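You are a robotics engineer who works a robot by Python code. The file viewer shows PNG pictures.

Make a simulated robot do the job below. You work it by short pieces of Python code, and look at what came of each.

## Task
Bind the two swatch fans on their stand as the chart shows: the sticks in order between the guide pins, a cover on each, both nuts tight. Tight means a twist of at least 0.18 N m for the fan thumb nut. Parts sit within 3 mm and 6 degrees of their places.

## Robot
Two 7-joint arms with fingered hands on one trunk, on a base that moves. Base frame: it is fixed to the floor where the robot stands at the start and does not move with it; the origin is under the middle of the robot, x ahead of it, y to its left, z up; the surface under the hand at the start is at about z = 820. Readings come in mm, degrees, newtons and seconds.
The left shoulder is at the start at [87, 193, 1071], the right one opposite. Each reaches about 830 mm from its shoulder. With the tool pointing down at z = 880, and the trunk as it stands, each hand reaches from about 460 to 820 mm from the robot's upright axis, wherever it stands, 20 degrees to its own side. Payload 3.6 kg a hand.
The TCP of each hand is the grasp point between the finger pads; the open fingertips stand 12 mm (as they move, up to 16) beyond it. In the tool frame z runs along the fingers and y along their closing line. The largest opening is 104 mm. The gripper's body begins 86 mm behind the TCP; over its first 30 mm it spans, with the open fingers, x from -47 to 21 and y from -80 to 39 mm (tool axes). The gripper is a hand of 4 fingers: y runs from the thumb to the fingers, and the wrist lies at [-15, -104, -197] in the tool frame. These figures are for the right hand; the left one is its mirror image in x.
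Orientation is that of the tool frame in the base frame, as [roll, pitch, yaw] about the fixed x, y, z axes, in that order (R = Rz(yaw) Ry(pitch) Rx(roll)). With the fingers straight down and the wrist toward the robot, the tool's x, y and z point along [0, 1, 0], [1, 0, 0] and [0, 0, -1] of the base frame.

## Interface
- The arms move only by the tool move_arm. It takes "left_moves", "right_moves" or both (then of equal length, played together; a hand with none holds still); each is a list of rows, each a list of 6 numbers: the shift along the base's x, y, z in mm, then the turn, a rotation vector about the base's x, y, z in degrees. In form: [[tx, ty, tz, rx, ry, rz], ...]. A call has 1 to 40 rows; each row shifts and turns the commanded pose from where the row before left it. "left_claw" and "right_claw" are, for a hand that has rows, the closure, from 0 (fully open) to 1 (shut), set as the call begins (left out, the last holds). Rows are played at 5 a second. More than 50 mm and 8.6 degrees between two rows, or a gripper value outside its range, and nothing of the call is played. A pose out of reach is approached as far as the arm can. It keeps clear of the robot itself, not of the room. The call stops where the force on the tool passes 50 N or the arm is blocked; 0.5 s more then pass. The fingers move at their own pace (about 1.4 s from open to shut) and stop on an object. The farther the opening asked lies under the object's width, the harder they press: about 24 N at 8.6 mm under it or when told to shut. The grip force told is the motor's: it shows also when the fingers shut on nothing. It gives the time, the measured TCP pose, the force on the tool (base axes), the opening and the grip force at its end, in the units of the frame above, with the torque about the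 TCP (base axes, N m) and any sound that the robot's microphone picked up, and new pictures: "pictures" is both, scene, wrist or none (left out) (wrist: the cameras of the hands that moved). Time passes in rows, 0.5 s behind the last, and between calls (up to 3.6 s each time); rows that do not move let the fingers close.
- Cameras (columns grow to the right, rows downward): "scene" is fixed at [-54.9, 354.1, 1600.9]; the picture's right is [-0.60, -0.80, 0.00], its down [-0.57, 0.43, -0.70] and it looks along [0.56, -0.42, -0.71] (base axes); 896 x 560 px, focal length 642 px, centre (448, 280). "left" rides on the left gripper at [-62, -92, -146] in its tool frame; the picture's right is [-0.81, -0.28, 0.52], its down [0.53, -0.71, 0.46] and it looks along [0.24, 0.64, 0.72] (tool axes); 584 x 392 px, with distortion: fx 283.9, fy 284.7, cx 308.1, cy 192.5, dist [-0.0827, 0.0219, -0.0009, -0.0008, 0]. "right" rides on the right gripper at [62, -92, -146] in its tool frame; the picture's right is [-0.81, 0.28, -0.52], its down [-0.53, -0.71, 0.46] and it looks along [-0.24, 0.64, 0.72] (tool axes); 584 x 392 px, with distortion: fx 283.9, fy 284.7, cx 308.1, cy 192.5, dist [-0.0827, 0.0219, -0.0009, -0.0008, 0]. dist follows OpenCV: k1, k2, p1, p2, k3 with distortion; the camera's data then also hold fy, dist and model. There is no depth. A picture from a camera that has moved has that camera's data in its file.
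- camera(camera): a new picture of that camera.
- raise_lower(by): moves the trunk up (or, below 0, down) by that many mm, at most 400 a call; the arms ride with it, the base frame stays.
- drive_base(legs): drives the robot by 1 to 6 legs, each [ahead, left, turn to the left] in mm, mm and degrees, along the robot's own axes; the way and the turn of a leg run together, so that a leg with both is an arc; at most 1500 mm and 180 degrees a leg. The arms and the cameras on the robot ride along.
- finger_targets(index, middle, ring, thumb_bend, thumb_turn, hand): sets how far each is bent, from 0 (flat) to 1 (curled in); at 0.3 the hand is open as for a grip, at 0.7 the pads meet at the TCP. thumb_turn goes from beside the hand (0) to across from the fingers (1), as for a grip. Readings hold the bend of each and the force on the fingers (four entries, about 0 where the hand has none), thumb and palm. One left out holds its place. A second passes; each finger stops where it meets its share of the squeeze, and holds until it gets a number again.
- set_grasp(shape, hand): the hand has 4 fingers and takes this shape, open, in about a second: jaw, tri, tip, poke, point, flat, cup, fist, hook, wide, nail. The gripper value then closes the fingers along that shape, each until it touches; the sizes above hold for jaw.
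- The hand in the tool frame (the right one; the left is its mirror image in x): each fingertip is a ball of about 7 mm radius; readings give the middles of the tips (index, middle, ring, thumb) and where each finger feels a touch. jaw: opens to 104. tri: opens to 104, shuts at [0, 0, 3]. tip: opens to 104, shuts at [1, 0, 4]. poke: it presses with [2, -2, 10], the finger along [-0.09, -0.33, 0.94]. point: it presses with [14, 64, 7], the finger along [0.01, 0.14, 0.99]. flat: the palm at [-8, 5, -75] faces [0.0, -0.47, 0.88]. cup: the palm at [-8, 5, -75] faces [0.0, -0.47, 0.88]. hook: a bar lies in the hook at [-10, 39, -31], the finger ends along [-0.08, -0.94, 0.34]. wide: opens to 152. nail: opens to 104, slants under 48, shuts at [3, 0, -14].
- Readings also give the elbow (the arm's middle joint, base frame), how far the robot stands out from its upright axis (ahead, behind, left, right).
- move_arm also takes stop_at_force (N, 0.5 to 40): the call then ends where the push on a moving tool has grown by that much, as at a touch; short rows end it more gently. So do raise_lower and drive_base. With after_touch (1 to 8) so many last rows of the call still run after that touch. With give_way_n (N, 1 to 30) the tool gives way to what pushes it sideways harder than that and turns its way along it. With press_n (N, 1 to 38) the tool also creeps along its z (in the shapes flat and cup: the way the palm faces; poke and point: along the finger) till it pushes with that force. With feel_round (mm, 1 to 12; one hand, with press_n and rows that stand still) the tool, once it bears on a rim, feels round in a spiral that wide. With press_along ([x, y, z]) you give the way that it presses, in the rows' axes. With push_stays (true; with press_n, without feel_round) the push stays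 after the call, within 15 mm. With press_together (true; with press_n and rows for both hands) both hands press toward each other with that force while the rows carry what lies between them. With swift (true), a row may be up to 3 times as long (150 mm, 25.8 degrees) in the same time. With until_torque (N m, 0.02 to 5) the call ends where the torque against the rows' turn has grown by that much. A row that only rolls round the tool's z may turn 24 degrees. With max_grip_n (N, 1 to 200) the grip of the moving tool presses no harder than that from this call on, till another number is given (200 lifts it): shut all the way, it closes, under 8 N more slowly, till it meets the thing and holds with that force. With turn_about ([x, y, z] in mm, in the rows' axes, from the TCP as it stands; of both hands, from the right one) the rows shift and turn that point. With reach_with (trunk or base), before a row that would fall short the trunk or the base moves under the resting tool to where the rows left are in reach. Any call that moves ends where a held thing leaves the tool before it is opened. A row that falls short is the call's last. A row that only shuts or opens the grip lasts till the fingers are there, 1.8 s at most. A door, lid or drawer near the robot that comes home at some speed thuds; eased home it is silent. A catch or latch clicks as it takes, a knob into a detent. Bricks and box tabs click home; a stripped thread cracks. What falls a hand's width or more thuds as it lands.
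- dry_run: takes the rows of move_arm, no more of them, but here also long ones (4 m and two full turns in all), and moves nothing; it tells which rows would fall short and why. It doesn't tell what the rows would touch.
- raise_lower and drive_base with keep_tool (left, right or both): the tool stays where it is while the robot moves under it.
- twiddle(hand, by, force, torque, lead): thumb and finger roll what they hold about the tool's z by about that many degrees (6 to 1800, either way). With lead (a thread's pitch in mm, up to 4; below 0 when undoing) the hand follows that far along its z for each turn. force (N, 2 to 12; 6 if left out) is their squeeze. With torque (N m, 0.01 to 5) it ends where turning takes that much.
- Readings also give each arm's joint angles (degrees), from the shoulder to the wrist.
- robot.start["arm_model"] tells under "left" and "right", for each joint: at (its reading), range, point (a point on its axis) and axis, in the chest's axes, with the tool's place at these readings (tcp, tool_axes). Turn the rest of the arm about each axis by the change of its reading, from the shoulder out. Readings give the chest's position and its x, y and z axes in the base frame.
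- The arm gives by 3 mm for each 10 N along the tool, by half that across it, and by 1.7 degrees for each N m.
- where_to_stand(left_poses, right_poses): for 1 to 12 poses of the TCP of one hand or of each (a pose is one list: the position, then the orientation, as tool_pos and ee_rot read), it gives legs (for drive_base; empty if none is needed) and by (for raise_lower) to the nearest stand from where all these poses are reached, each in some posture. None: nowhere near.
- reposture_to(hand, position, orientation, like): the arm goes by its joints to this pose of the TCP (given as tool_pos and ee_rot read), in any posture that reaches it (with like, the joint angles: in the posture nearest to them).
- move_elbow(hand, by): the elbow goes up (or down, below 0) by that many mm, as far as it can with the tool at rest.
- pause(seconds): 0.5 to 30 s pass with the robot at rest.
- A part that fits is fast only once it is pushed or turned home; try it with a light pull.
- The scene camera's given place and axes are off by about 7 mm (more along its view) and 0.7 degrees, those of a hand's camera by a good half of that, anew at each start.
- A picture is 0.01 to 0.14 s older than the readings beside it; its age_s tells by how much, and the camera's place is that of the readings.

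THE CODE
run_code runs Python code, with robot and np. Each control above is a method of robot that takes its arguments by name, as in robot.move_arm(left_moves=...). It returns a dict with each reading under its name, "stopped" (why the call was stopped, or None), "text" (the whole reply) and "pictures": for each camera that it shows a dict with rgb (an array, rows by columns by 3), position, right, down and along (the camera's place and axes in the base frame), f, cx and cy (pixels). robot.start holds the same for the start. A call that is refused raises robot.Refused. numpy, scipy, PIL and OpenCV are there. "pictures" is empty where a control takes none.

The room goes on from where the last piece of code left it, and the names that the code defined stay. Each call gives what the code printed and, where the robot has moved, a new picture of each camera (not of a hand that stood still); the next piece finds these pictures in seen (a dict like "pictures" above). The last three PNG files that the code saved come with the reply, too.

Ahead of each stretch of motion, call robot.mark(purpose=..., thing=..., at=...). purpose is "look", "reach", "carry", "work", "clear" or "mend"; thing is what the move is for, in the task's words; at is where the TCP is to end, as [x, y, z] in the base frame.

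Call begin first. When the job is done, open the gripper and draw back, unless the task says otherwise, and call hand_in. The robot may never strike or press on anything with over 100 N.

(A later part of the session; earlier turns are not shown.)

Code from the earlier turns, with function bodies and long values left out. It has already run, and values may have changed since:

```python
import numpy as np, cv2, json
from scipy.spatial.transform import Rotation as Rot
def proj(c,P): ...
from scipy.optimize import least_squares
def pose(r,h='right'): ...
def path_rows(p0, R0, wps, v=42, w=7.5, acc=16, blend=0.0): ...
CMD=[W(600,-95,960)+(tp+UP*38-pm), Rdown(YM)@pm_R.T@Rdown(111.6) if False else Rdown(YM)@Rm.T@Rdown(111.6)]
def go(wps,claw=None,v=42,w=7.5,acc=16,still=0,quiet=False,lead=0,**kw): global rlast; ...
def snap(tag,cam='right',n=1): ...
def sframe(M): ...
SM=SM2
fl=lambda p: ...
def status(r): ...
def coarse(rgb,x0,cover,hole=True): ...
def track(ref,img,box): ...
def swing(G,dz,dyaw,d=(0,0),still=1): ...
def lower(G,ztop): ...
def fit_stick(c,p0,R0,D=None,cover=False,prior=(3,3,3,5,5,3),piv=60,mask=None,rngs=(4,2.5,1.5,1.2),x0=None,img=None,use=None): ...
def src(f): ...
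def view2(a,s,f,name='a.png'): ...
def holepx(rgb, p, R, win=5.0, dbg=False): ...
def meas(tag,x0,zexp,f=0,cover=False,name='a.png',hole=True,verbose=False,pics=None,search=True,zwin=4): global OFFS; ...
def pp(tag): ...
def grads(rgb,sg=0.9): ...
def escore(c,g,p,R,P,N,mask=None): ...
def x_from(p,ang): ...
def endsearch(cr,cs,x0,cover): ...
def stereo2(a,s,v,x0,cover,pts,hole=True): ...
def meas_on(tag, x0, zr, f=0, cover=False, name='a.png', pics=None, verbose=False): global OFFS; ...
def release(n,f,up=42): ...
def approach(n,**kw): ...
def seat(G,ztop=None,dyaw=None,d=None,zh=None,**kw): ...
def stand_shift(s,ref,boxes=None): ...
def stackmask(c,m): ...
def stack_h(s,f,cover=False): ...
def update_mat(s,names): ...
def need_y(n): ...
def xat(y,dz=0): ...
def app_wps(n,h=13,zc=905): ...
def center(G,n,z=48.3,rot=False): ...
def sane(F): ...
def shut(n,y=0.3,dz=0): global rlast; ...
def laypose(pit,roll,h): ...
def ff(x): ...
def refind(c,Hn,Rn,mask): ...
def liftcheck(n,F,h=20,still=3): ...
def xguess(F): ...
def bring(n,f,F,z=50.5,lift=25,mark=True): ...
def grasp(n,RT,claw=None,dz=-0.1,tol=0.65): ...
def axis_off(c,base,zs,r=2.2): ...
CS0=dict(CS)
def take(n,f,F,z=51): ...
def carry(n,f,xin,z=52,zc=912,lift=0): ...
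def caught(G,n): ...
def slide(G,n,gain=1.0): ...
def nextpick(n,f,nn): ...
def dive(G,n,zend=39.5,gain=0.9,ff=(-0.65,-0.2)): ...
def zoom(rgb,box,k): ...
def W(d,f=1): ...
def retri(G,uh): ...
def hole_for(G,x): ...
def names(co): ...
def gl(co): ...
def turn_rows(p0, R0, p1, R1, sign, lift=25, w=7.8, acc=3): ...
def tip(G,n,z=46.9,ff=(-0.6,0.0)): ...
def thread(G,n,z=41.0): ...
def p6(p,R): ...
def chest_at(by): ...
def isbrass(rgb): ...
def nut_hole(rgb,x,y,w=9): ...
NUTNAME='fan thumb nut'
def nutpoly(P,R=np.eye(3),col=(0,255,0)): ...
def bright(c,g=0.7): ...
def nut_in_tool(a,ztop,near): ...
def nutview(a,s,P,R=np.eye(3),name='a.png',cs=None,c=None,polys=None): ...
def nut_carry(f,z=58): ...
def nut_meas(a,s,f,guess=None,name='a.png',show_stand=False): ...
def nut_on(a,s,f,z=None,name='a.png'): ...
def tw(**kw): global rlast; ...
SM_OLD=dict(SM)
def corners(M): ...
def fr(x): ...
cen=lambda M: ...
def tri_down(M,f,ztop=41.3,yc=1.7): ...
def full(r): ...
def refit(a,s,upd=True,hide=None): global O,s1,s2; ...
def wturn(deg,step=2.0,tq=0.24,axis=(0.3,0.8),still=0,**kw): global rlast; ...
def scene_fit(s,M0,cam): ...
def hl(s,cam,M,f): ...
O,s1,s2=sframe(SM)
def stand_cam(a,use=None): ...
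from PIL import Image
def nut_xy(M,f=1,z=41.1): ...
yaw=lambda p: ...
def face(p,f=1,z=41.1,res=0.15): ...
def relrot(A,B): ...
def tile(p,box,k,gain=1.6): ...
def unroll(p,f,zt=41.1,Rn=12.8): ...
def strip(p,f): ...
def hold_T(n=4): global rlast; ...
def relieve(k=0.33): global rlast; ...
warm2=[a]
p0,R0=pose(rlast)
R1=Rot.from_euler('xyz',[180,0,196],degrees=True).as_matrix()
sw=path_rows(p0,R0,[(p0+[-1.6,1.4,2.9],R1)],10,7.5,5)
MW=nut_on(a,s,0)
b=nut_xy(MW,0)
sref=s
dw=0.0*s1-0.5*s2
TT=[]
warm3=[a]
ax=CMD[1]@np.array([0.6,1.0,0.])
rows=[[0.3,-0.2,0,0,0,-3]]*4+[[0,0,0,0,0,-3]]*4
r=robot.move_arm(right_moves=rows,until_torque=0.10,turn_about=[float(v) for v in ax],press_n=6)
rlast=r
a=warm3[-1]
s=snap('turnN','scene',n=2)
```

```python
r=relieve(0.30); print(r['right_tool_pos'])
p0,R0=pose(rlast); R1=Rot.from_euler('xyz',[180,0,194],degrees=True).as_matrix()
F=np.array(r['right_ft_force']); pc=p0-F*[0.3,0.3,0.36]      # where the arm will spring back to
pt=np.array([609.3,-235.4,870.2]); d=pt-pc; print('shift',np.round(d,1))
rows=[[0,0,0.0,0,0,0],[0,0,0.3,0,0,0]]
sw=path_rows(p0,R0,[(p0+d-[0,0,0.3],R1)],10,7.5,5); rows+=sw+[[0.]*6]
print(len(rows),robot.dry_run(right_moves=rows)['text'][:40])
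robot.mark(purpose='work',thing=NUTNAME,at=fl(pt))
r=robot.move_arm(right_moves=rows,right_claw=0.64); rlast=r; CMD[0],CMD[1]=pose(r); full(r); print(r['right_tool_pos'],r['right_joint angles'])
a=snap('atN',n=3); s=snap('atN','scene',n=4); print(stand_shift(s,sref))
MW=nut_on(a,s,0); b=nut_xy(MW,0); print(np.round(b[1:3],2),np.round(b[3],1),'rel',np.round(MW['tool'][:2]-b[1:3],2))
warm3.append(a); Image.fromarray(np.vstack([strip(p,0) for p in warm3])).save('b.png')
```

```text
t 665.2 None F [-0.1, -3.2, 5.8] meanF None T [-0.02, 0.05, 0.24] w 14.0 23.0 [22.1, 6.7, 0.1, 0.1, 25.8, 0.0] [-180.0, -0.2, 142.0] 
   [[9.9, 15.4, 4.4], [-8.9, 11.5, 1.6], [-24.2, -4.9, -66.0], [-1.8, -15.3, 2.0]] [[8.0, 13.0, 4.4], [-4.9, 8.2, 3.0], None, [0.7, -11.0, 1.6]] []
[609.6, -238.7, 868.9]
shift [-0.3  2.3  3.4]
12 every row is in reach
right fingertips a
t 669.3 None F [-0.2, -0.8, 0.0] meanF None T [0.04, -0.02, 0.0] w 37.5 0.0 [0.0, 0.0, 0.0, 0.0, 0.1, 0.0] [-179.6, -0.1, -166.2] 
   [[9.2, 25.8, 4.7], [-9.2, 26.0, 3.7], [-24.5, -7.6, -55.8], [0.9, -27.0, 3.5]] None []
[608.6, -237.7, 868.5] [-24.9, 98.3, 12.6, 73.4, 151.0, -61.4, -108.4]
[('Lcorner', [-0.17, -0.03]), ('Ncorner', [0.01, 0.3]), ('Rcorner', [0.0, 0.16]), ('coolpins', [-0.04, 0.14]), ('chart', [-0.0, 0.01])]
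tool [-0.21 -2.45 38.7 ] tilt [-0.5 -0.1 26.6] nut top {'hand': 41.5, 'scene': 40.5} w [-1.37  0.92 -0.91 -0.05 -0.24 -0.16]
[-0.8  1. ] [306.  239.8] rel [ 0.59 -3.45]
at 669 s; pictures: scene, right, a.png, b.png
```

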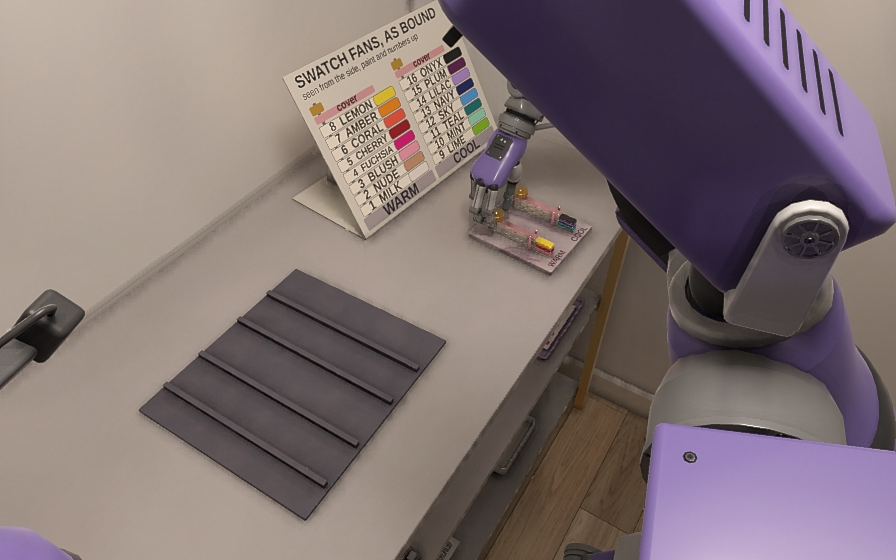

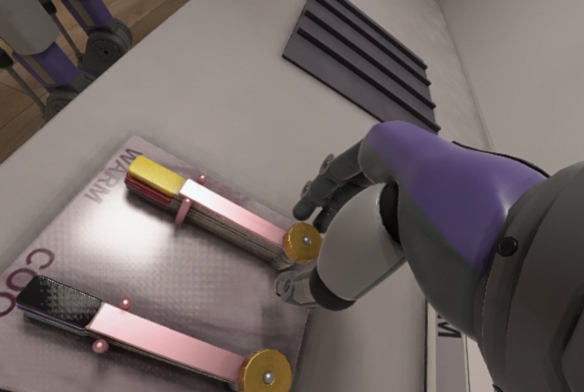

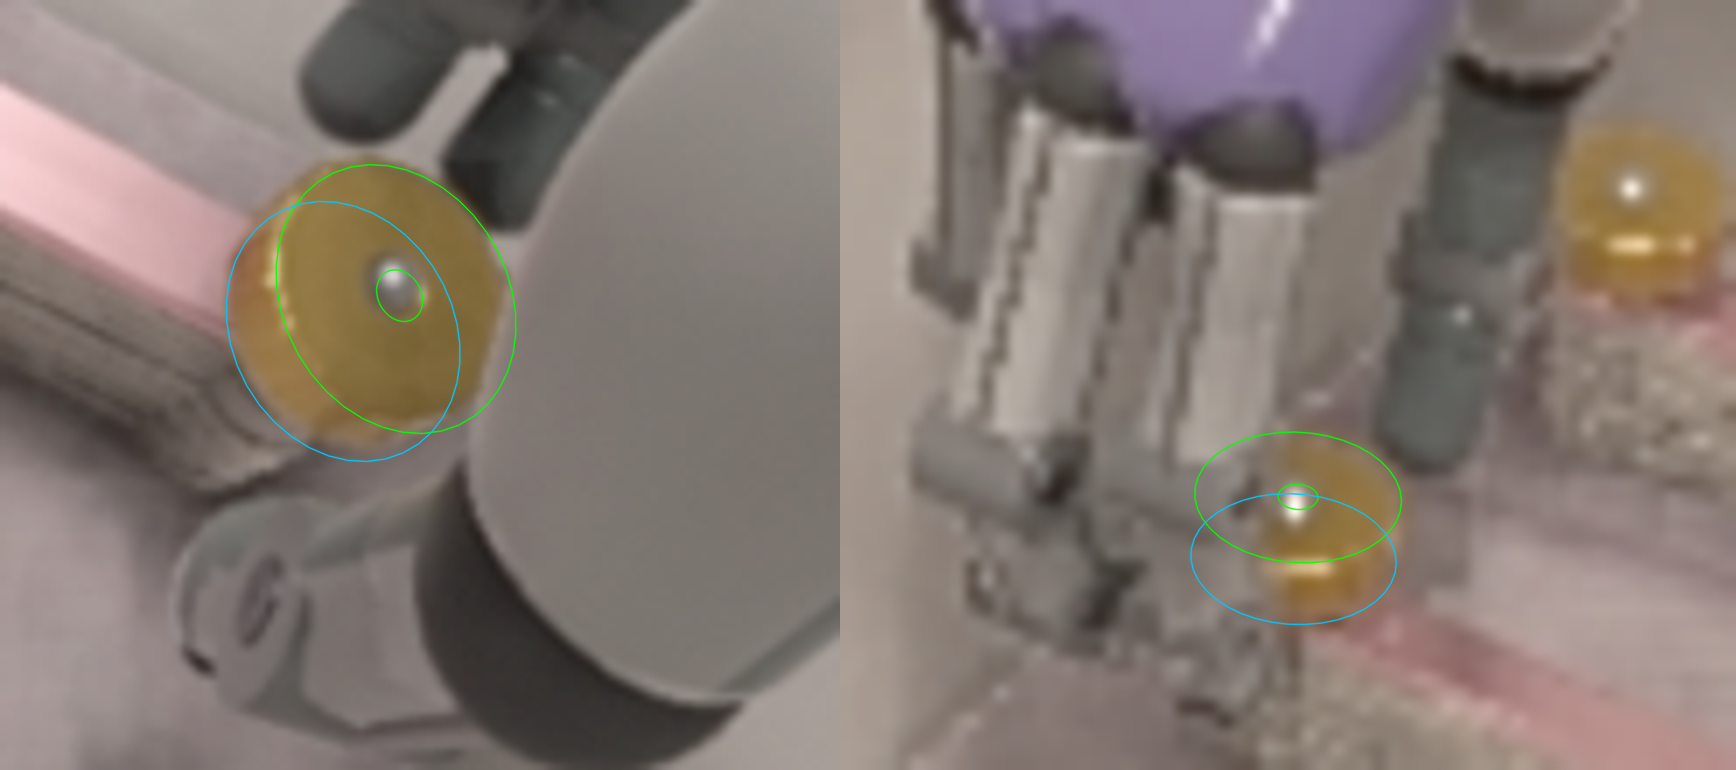

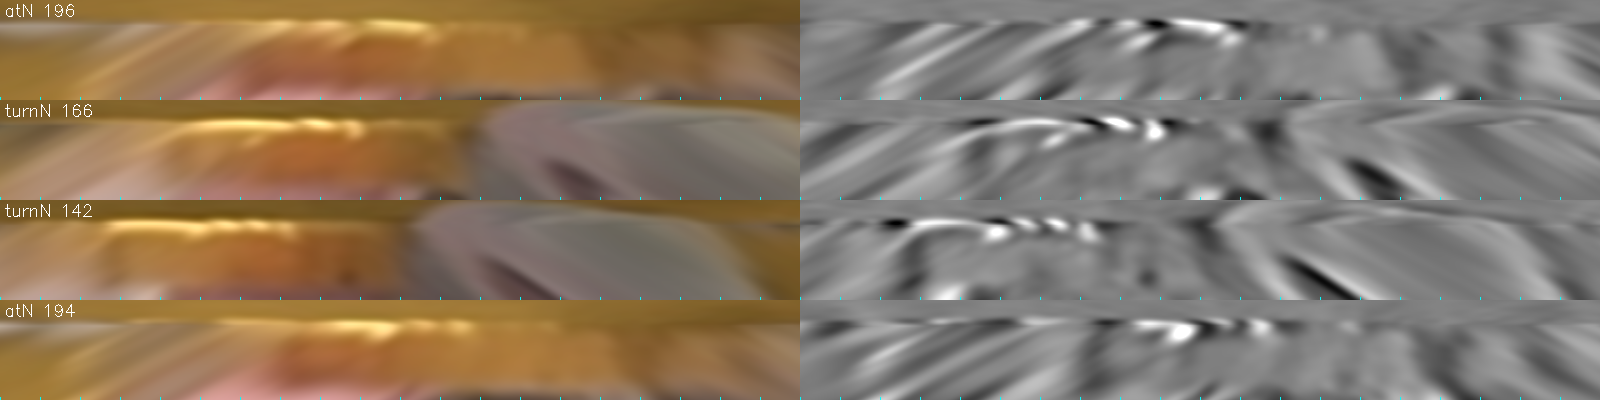

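```python
sref=s; dw=0.1*s1+1.8*s2
r=robot.move_arm(right_moves=[[float(dw[0]),float(dw[1]),1.4,0,0,0]]+[[0.]*6]*7,right_claw=1.0,max_grip_n=23); rlast=r; full(r); CMD[0],CMD[1]=pose(r); print(r['right_tool_pos'])
TT=[]; warm4=[a]
if np.linalg.norm(r['right_ft_force'][:2])<7 and r['right_width']>13:
    r=wturn(30,step=3,tq=0.31,axis=(0.3,0.9),press_n=5); TT.append(r['right_wrist_torque'][2]); warm4.append(snap('turnN')); print(r['right_tool_pos'])
    if r['stopped'] is None and np.linalg.norm(r['right_ft_force'][:2])<9 and TT[-1]<0.30:
        F=np.array(r['right_ft_force'][:2]); e=F*0.045 if np.linalg.norm(F)>4 else F*0
        ax=CMD[1]@np.array([0.6,1.0,0.])
        r=robot.move_arm(right_moves=[[float(e[0]),float(e[1]),0,0,0,-3]]*4+[[0,0,0,0,0,-3]]*3,until_torque=float(max(0.06,0.32-TT[-1])),turn_about=[float(v) for v in ax],press_n=6); rlast=r; CMD[0],CMD[1]=pose(r); full(r)
        TT.append(r['right_wrist_torque'][2]); warm4.append(snap('turnN'))
print(TT,r['right_tool_pos'])
a=warm4[-1]; s=snap('turnN','scene',n=2)
print(stand_shift(s,sref)); MW2=nut_on(a,s,0)
Image.fromarray(np.vstack([strip(p,0) for p in warm4])).save('b.png')
```

```text
t 671.1 None F [2.8, 2.0, 0.5] meanF [0.93, 1.06, -0.08] T [0.03, 0.03, 0.01] w 13.4 22.6 [15.2, 11.1, 0.0, 0.0, 18.3, 0.0] [-179.8, -0.1, -166.4] 
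   [[9.7, 16.0, 5.5], [-8.8, 11.3, 3.5], [-24.7, -6.7, -62.6], [-2.9, -15.1, 2.5]] [[6.8, 12.0, 4.9], [-5.6, 8.3, 3.3], None, [-0.8, -11.3, 1.9]] []
[610.9, -233.2, 871.9]
t 674.4 None F [7.1, -1.5, 4.0] meanF None T [0.13, 0.01, -0.03] w 11.2 23.3 [17.3, 0.1, 0.1, 0.0, 18.1, 0.0] [-179.9, 0.2, 163.8] 
   [[13.1, 14.2, 3.2], [-9.5, 1.1, -3.1], [-26.0, -4.1, -66.1], [-0.4, -11.6, 0.6]] [[10.9, 11.5, 4.4], None, None, [3.7, -7.7, 1.8]] []
   turned -29.8 [-20.7, 74.5, 32.5, 88.1, 112.8, -54.4, -63.2]
[612.2, -234.6, 868.3]
t 676.0 stopped in row 6 (right hand): the held thing left the tool; the commanded pose is now the measured one F [1.4, 0.1, -1.3] meanF None T [-0.02, 0.01, -0.04] w 0.3 22.6 [0.0, 0.0, 0.1, 0.1, 0.1, 0.1] [-179.5, 0.0, 150.5] 
   [[10.3, 4.9, 2.7], [-10.3, -6.5, -2.4], [-26.1, -6.9, -59.5], [2.2, 5.0, -0.7]] None []
[-0.03, -0.04] [611.4, -234.3, 859.8]
[('Lcorner', [0.42, 21.16]), ('Ncorner', [0.16, 19.1]), ('Rcorner', [1.01, 1.52]), ('coolpins', [0.0, 2.43]), ('chart', [0.0, 0.0])]
tool [ 2.93 -2.3  30.5 ] tilt [ -0.6   0.1 -16.5] nut top {'hand': 34.0, 'scene': 34.0} w [-0.09 -0.81 -0.3  -0.07 -0.05  0.  ]
at 676 s; pictures: scene, right, a.png, b.png
```

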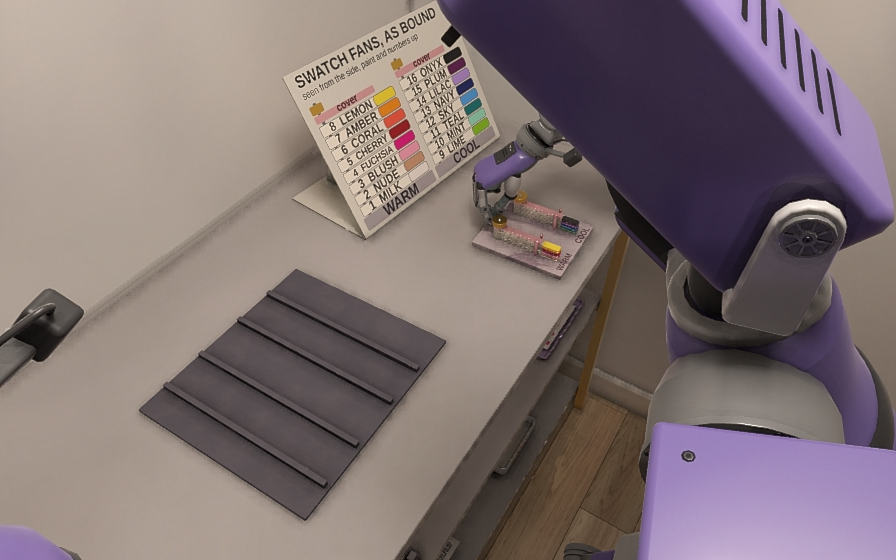

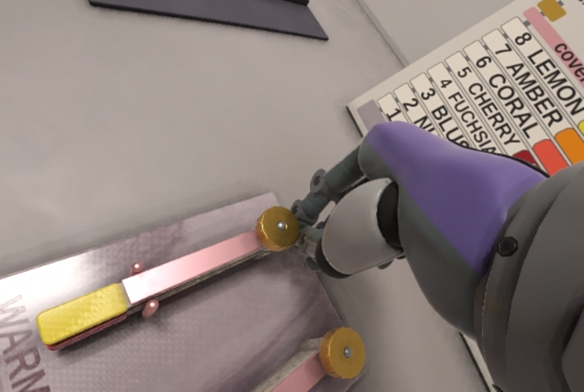

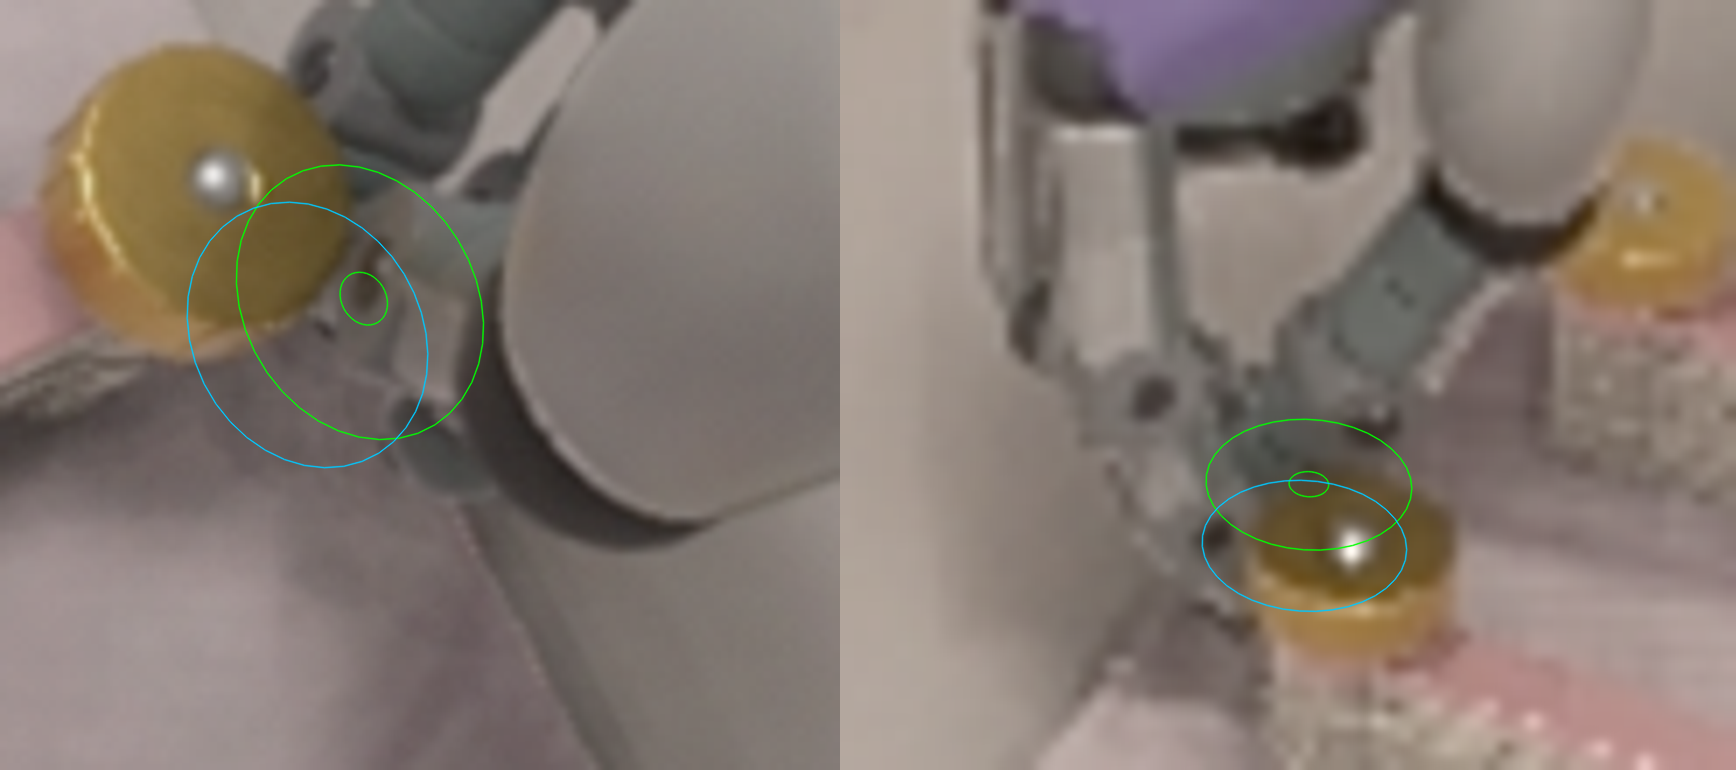

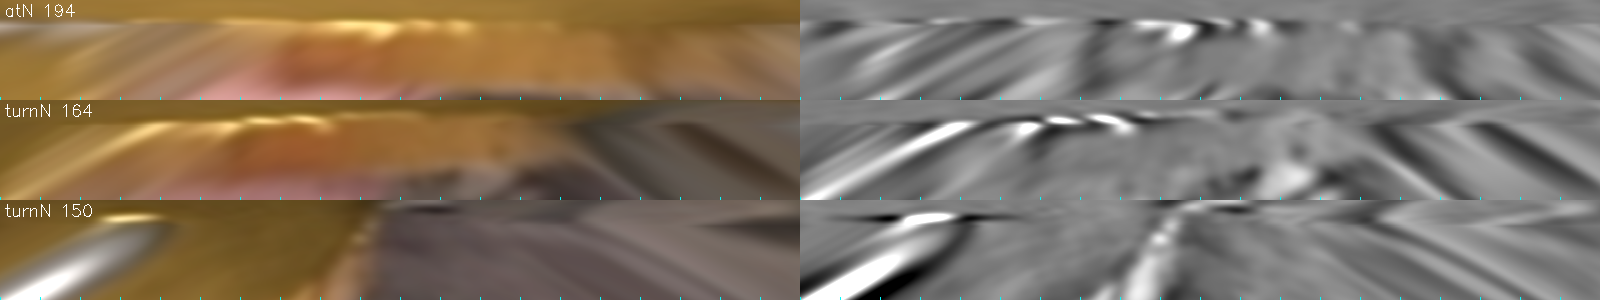

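```python
print([l for l in rlast['text'].split('\n') if not l.startswith(('left_','right_'))])
aX=snap('afterSlip',n=3); sX=snap('afterSlip','scene',n=4)
SM_C=dict(SM)
def bp(c,u,z):
    d=c['along']+(u[0]-c['cx'])/c['f']*c['right']+(u[1]-c['cy'])/c['f']*c['down']; return c['position']+d*(z-c['position'][2])/d[2]
def corners(M):
    O_,a1,a2=sframe(M); return np.array([O_+M['af']*a1+M['bl']*a2,O_-M['an']*a1+M['bl']*a2,O_-M['an']*a1-M['br']*a2])
print('old corners px',np.round(proj(CS0,corners(SM)),1).tolist())
obs=np.array([bp(CS0,u,SM['z']) for u in ((472,243),(560.5,275),(593,225))])
def fres(t):
    M=dict(SM); M['x'],M['y'],M['yaw']=t; return (corners(M)-obs)[:,:2].ravel()
t=least_squares(fres,[SM['x'],SM['y'],SM['yaw']]).x; print(np.round(t,1),np.round(fres(t),1))
M0=dict(SM); M0['x'],M0['y'],M0['yaw']=t
for k in range(2):
    t,rep=scene_fit(sX,M0,CS0); M0['x'],M0['y'],M0['yaw']=t; print(np.round(t,2))
SM.update({k:M0[k] for k in('x','y','yaw')}); O,s1,s2=sframe(SM)
refit(aX,sX); refit(aX,sX)
print('moved',np.round(cen(SM)-cen(SM_C),1),round(SM['yaw']-SM_C['yaw'],1),' from start',np.round(cen(SM)-cen(SM_OLD),1),round(SM['yaw']-SM_OLD['yaw'],1))
MX=nut_on(aX,sX,0); b=nut_xy(MX,0); print(np.round(b[1:3],2),np.round(b[3],1),'rel',np.round(MX['tool'][:2]-b[1:3],2))
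Image.fromarray(strip(aX,0)).save('b.png')
Image.fromarray(cv2.resize(sX['c']['rgb'][150:300,440:640],None,fx=6,fy=6,interpolation=cv2.INTER_LANCZOS4)).save('c.png')
```

```text
['t: 676.0', "right joints allow a turn about the tool's z of: [190.0, -30.0]", 'trunk travel left (down, up): [-437.0, 99.0]', 'robot x, y, heading: [16.4, -47.5, 36.3]', 'stands out: [567.0, 260.0, 513.0, 630.0]', 'chest position: [53.0, -20.2, 1214.6]', 'chest axes: [[0.7368, 0.5311, -0.4185], [-0.5846, 0.8113, 0.0003], [0.3397, 0.2445, 0.9082]]', 'stopped in row 6 (right hand): the held thing left the tool; the commanded pose is now the measured one']
old corners px [[467.8, 232.1], [549.6, 272.0], [591.5, 226.5]]
[ 587.1 -226.8   25.4] [ 1.3 -0.5 -1.8 -1.1  0.5  1.6]
[ 588.14 -227.38   23.77]
[ 588.14 -227.38   23.77]
stand {'x': 587.87, 'y': -227.57, 'yaw': 23.99} w [ 0.13  0.94 -2.39 -0.07  0.16 -0.07] [-0.01 -0.08 -0.01]
stand {'x': 587.83, 'y': -227.47, 'yaw': 24.08} w [-0.01  0.8  -1.75 -0.08  0.11 -0.11] [ 0.   -0.07 -0.01]
Traceback (most recent call last):
  File "code323", line 18, in <module>
    print('moved',np.round(cen(SM)-cen(SM_C),1),round(SM['yaw']-SM_C['yaw'],1),' from start',np.round(cen(SM)-cen(SM_OLD),1),round(SM['yaw']-SM_OLD['yaw'],1))
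                           ~~~^^^^
  File "code268", line 15, in <lambda>
    O_,a_,b_=sframe(M_); cen=lambda M:np.mean(list(corners(M).values()),0); print('centre moved',np.round(cen(M_)-cen(SM_OLD),1))
                                                   ^^^^^^^^^^^^^^^^^
AttributeError: 'numpy.ndarray' object has no attribute 'values'
at 676 s; pictures: none, as the robot has not moved
```

```python
corn3=corners
def cen(M):
    O_,a1,a2=sframe(M); return O_+(M['af']-M['an'])/2*a1+(M['bl']-M['br'])/2*a2
def corners(M):
    O_,a1,a2=sframe(M); return dict(fl=O_+M['af']*a1+M['bl']*a2,nl=O_-M['an']*a1+M['bl']*a2,nr=O_-M['an']*a1-M['br']*a2,fr=O_+M['af']*a1-M['br']*a2)
print('moved',np.round(cen(SM)-cen(SM_C),1),round(SM['yaw']-SM_C['yaw'],1),' from start',np.round(cen(SM)-cen(SM_OLD),1),round(SM['yaw']-SM_OLD['yaw'],1))
print({k:np.round(v[:2]-corners(SM_OLD)[k][:2],1).tolist() for k,v in corners(SM).items()})
print({k:np.round(v[:2],1).tolist() for k,v in corners(SM).items()})
MX=nut_on(aX,sX,0); b=nut_xy(MX,0); print(np.round(b[1:3],2),np.round(b[3],1),'rel',np.round(MX['tool'][:2]-b[1:3],2))
Image.fromarray(strip(aX,0)).save('b.png')
Image.fromarray(cv2.resize(sX['c']['rgb'][150:300,440:640],None,fx=6,fy=6,interpolation=cv2.INTER_LANCZOS4)).save('c.png')
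print(rlast['right_tool_pos'],rlast['right_fingertips'],rlast['right_bend'])
```

```text
moved [-12.9   3.8   0. ] 6.8  from start [-9.4 11.7  0. ] 3.1
{'fl': [-14.8, 14.4], 'nl': [-11.3, 5.9], 'nr': [-3.9, 9.0], 'fr': [-7.4, 17.5]}
{'fl': [605.7, -181.3], 'nl': [450.5, -250.6], 'nr': [511.2, -386.5], 'fr': [666.4, -317.2]}
tool [ 17.62 -15.92  28.12] tilt [ -0.6   0.3 -16.6] nut top {'hand': 42.25, 'scene': 41.5} w [ 0.12  0.92 -2.36 -0.06  0.14 -0.03]
[1.  0.5] [281.1 225.2] rel [ 16.62 -16.42]
[611.4, -234.3, 859.8] [[10.3, 4.9, 2.7], [-10.3, -6.5, -2.4], [-26.1, -6.9, -59.5], [2.2, 5.0, -0.7]] [0.7, 0.75, 0.98, 0.78, 1.0]
at 676 s; pictures: a.png, b.png, c.png
```

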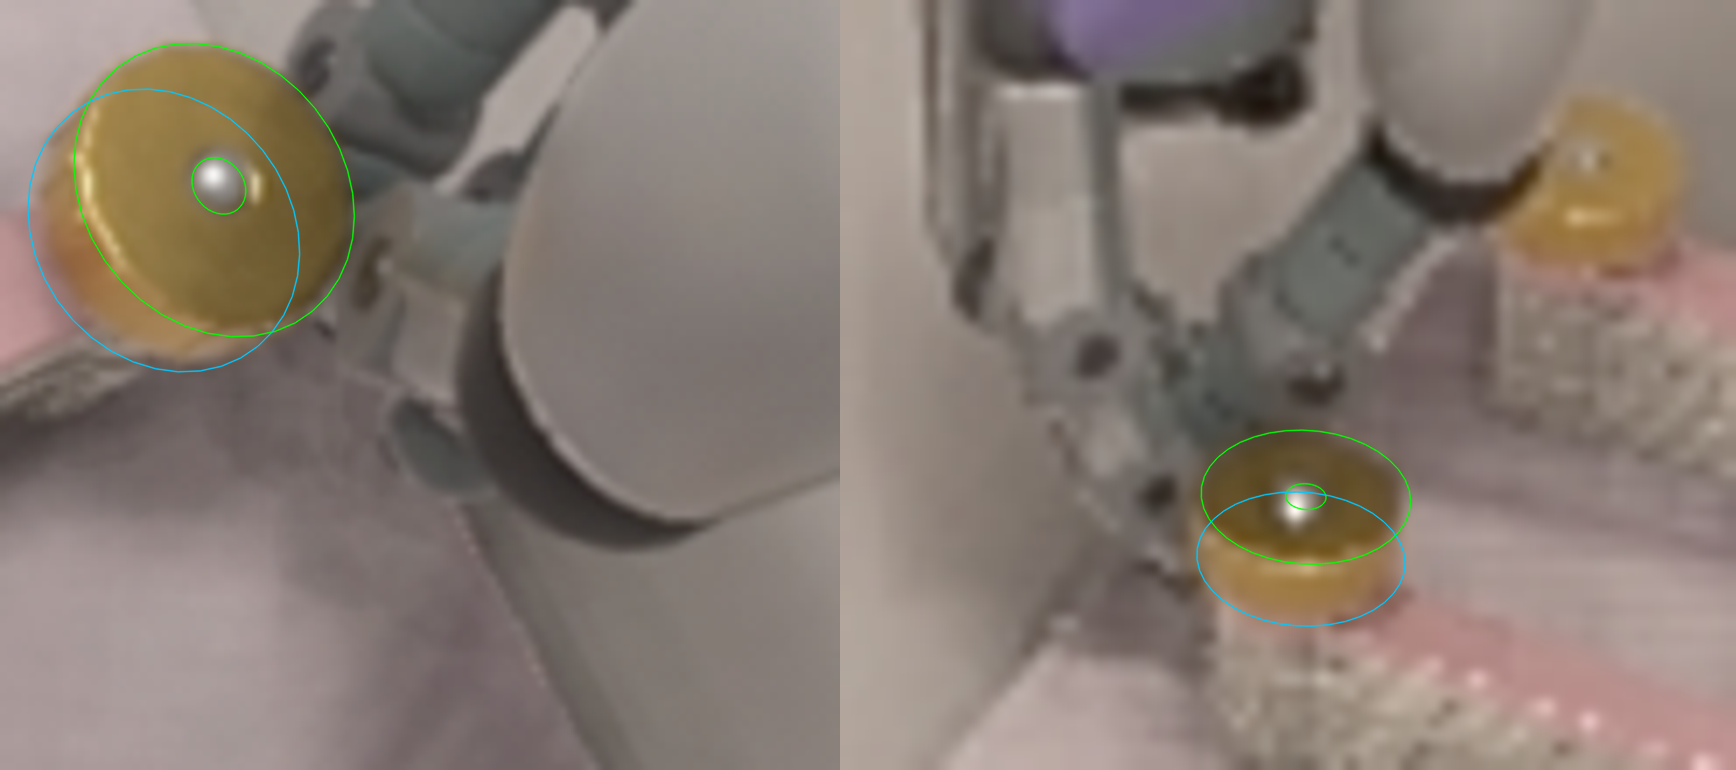

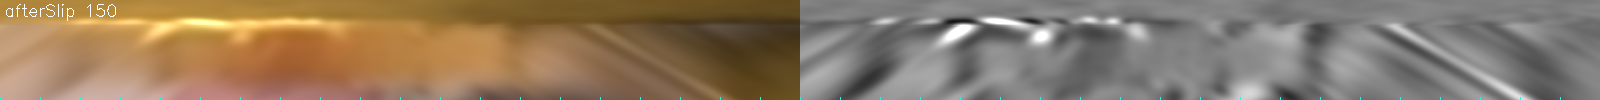

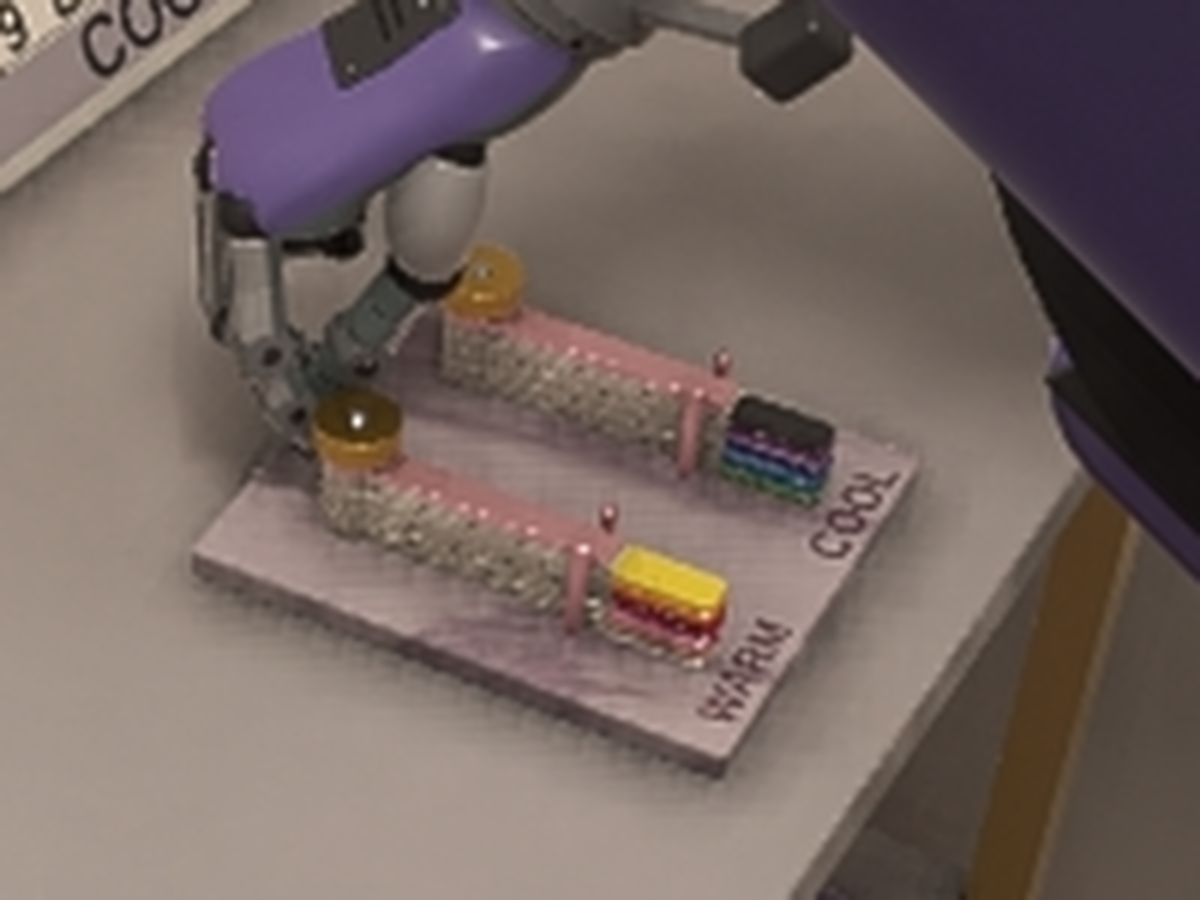

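```python
CMD[0],CMD[1]=pose(rlast); p0,R0=CMD[0].copy(),CMD[1].copy(); away=-R0[:,0]*[1,1,0]
R1=Rot.from_euler('xyz',[180,0,198],degrees=True).as_matrix()
pW=W([-0.3,-1.3,0],0)+[1.0,0.3,0]; pW[2]=892.0; print(np.round(pW,1))
robot.mark(purpose='mend',thing=NUTNAME,at=fl(pW))
r=go([(p0+away*7+[0,0,1],R0),(p0+away*9+[0,0,12],R0),(p0+away*5+[0,0,35],R0)],v=12,acc=5,quiet=True); status(r)
assert r['stopped'] is None
rowsW=path_rows(CMD[0],CMD[1],[(pW,R1)],20,7.5,10)
print(robot.dry_run(right_moves=rowsW+[[0,0,-24,0,0,0]]+[[0,0,0,0,0,-8]]*6)['text'][:60])
r=go([(pW,R1)],claw=0.62,v=20,acc=10,still=1,quiet=True); status(r)
a=snap('overW',n=3); s=snap('overW','scene',n=3); print(stand_shift(s,sX)); refit(a,s)
MW=nut_on(a,s,0); b=nut_xy(MW,0); print(np.round(b[1:3],2),np.round(b[3],1),'rel',np.round(MW['tool'][:2]-b[1:3],2),r['right_tool_pos'])
Image.fromarray(np.vstack([strip(aX,0),strip(a,0)])).save('b.png')
```

```text
[ 589.1 -228.5  892. ]
t 677.6 None q [-26.3, 70.0, 44.2, 96.2, 100.0, -53.3, -41.7] F [0.1, 0.2, 0.0] w 0.3 [0.0, 0.0, 0.0, 0.0, 0.0, 0.0] err [-2.5  0.1 -0.6]
every row is in reach
right fingertips at the last pose, as 
t 679.9 None q [-16.3, 85.4, 24.1, 81.3, 128.0, -71.9, -95.8] F [0.1, -0.3, 0.3] w 37.2 [0.0, 0.0, 0.1, 0.1, 0.1, 0.0] err [-1.3 -2.1  1.4]
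[('Lcorner', [-0.0, 0.62]), ('Ncorner', [-0.0, 0.01]), ('Rcorner', [0.0, 0.01]), ('coolpins', [-0.03, 0.08]), ('chart', [-0.0, -0.04])]
stand {'x': 588.95, 'y': -227.6, 'yaw': 23.49} w [-1.6   0.35 -0.95 -0.16 -0.36  0.12] [ 0.14 -0.03  0.04]
tool [-2.95 -2.05 63.52] tilt [-0.2 -0.6 31.3] nut top {'hand': 41.0, 'scene': 39.75} w [-1.15 -0.09 -0.97 -0.06 -0.27  0.16]
[-0.7  0.9] [291.1 253.1] rel [-2.25 -2.95] [587.8, -230.6, 893.4]
at 680 s; pictures: scene, right, a.png, b.png
```

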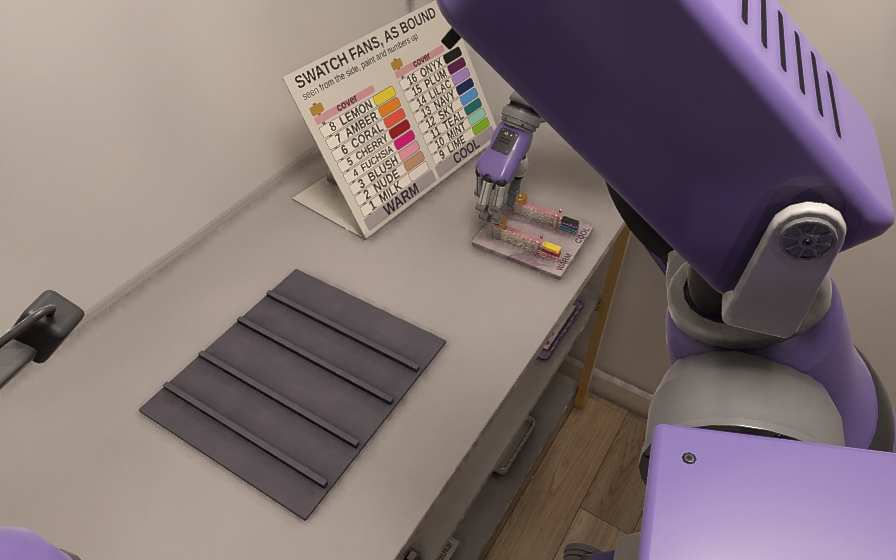

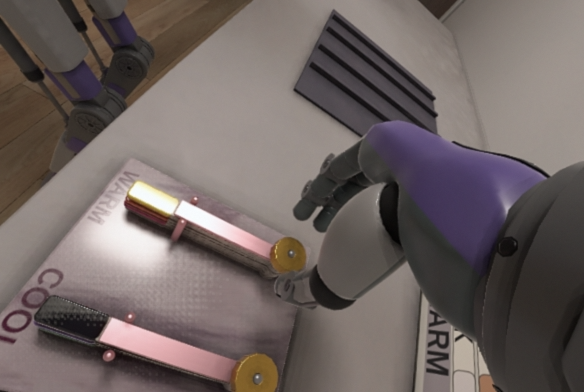

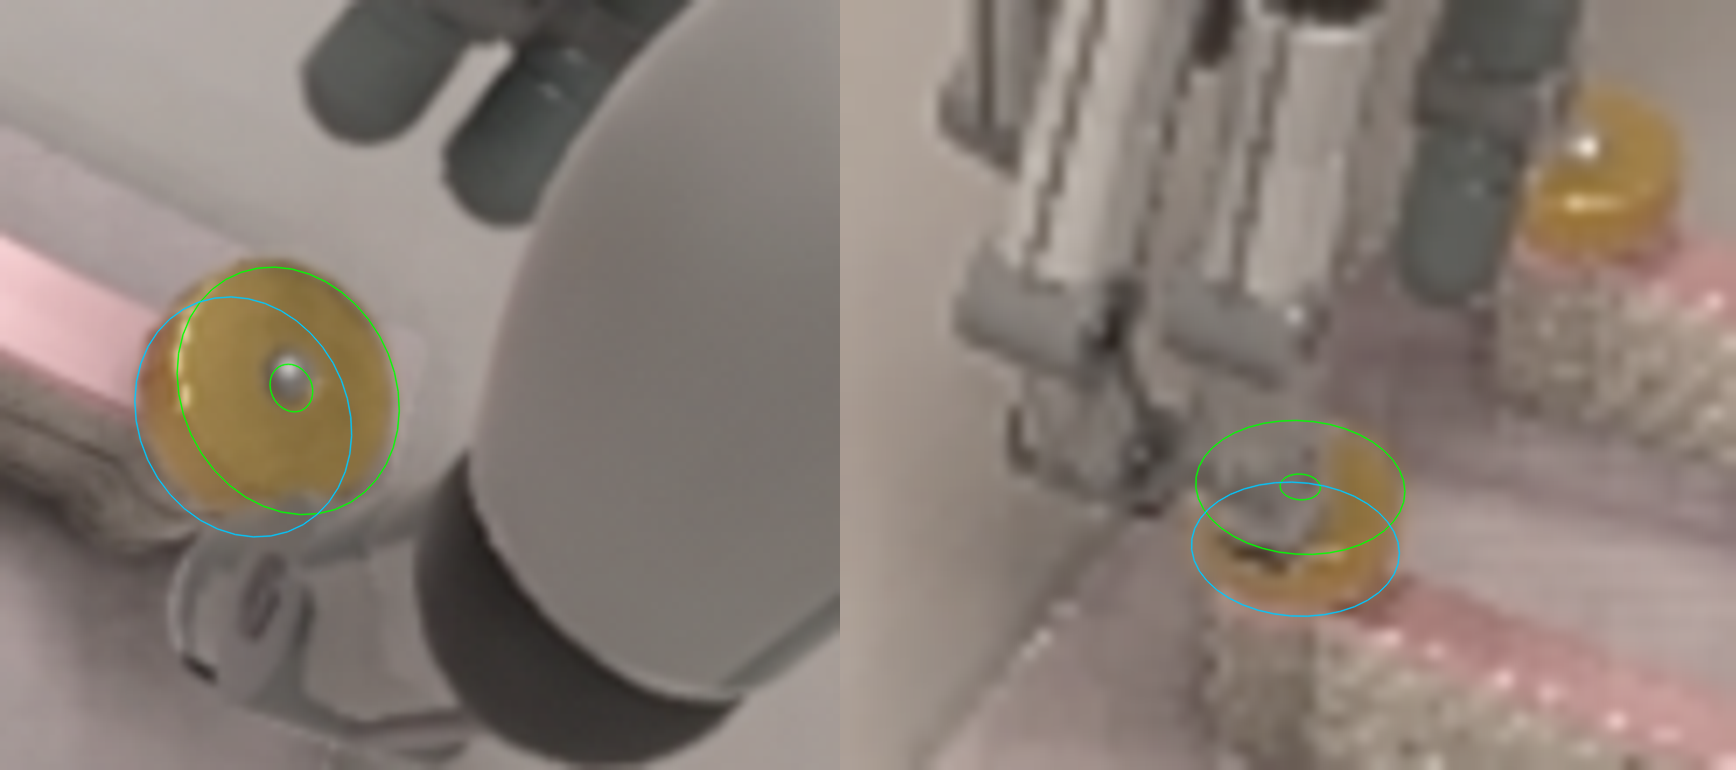

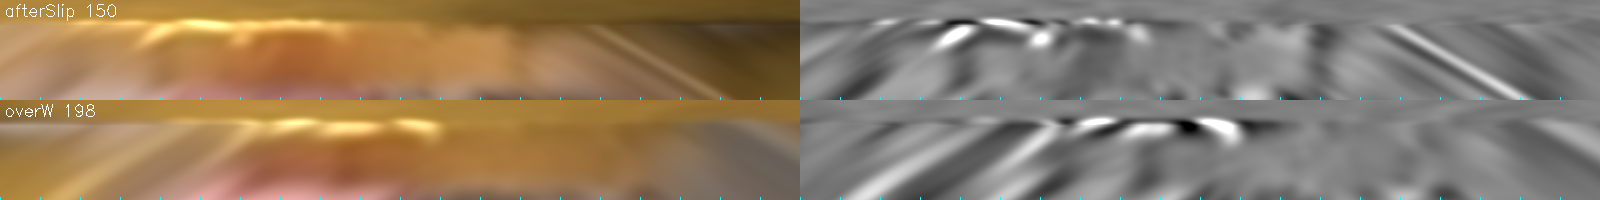

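```python
dw=-0.8*s1+np.array([0,0,-23.0])
r=go([(CMD[0]+dw*[0.95,0.95,0.45],CMD[1]),(CMD[0]+dw,CMD[1])],claw=0.645,v=7,acc=3.5,still=3,quiet=True); status(r); print(r['right_tool_pos'],r.get('right_touch'))
a=snap('atN',n=3); s=snap('atN','scene',n=3); MW=nut_on(a,s,0); b=nut_xy(MW,0); print(np.round(b[1:3],2),np.round(b[3],1),'rel',np.round(MW['tool'][:2]-b[1:3],2))
warm5=[a]
```

```text
t 681.7 None q [-18.6, 90.1, 16.5, 79.5, 136.4, -65.4, -102.3] F [-1.1, 0.6, -0.2] w 36.0 [0.1, 0.0, 0.1, 0.0, 0.0, 0.0] err [-1.2 -0.8  0.8]
[587.2, -229.6, 869.8] None
tool [-4.   -1.98 39.1 ] tilt [-0.2 -0.5 31.2] nut top {'hand': 41.5, 'scene': 40.75} w [-1.23  0.29 -2.02 -0.03 -0.24  0.13]
[-0.8  0.8] [310.2 243.3] rel [-3.2  -2.78]
at 682 s; pictures: scene, right, a.png
```

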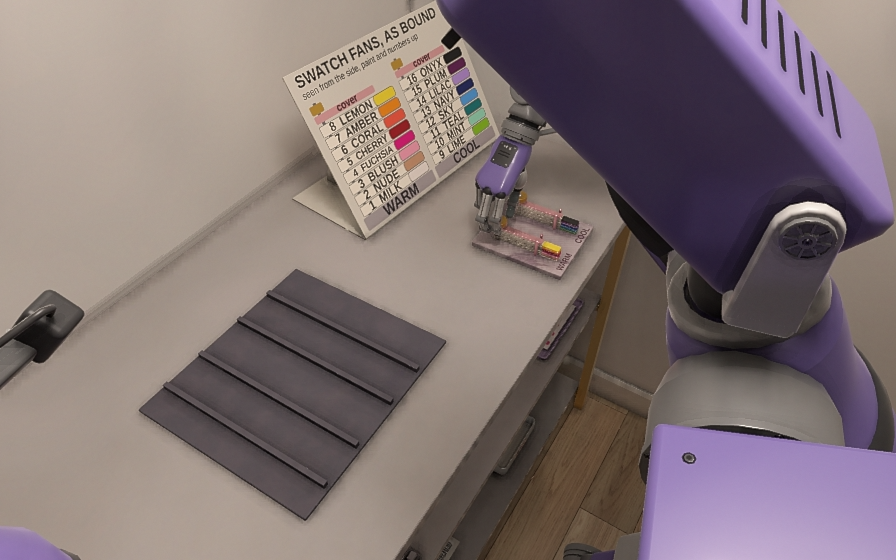

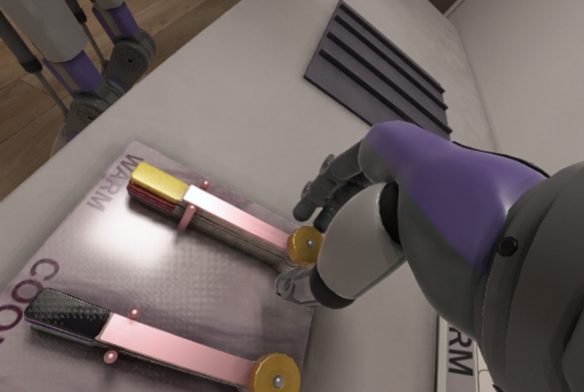

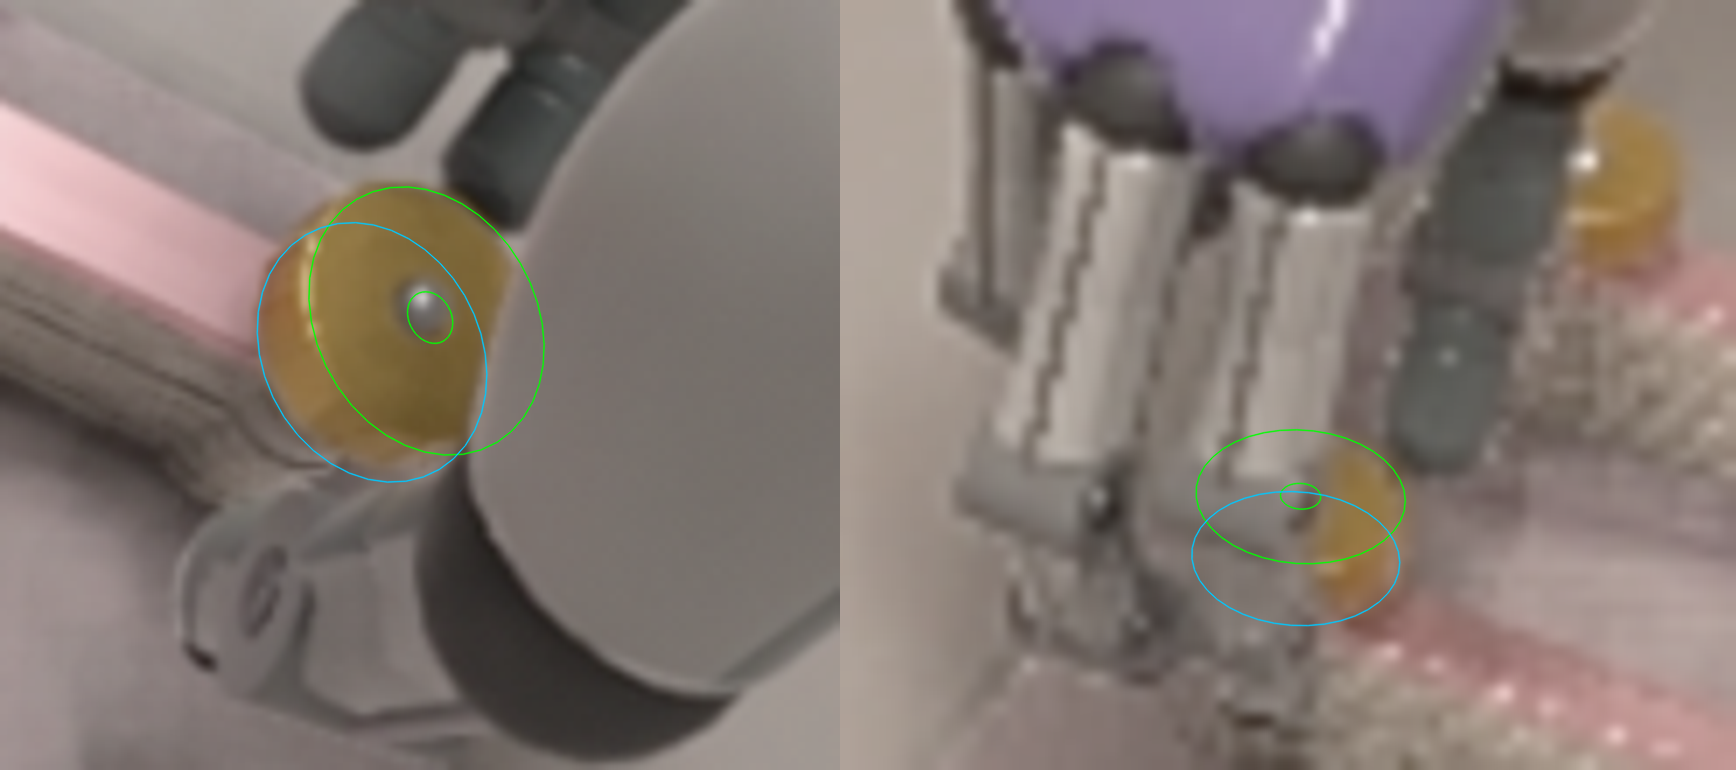

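```python
sref=s; dw=1.2*s1+0.9*s2
r=robot.move_arm(right_moves=[[float(dw[0]),float(dw[1]),-0.3,0,0,0]]+[[0.]*6]*7,right_claw=1.0,max_grip_n=21); rlast=r; full(r); CMD[0],CMD[1]=pose(r); print(r['right_tool_pos'])
a=snap('gripN',n=2); s=snap('gripN','scene',n=2); print(stand_shift(s,sref))
MW=nut_on(a,s,0); b=nut_xy(MW,0); print(np.round(b[1:3],2),np.round(b[3],1),'rel',np.round(MW['tool'][:2]-b[1:3],2)); warm5.append(a)
```

```text
t 683.8 None F [-2.2, -1.5, 0.5] meanF [-0.83, -0.42, 0.24] T [0.01, 0.02, -0.03] w 17.6 21.2 [8.7, 8.5, 0.0, 0.0, 16.6, 0.1] [180.0, 0.3, -162.1] 
   [[9.4, 15.0, 3.7], [-9.3, 17.0, 3.0], [-24.8, -5.0, -64.2], [1.8, -14.8, 2.4]] [[7.2, 11.2, 3.5], [-7.0, 12.0, 3.5], None, [0.3, -10.4, 3.2]] []
[586.9, -228.8, 869.2]
[('Lcorner', [-0.08, -0.65]), ('Ncorner', [0.0, -0.02]), ('Rcorner', [-0.0, -0.01]), ('coolpins', [-0.01, -0.04]), ('chart', [-0.0, 0.01])]
tool [-3.56 -1.08 38.96] tilt [-0.2 -0.5 31.1] nut top {'hand': 41.75, 'scene': 40.25} w [-1.14  0.04 -1.23 -0.05 -0.27  0.28]
[-0.6  1. ] [309.8 244. ] rel [-2.96 -2.08]
at 684 s; pictures: scene, right, a.png
```

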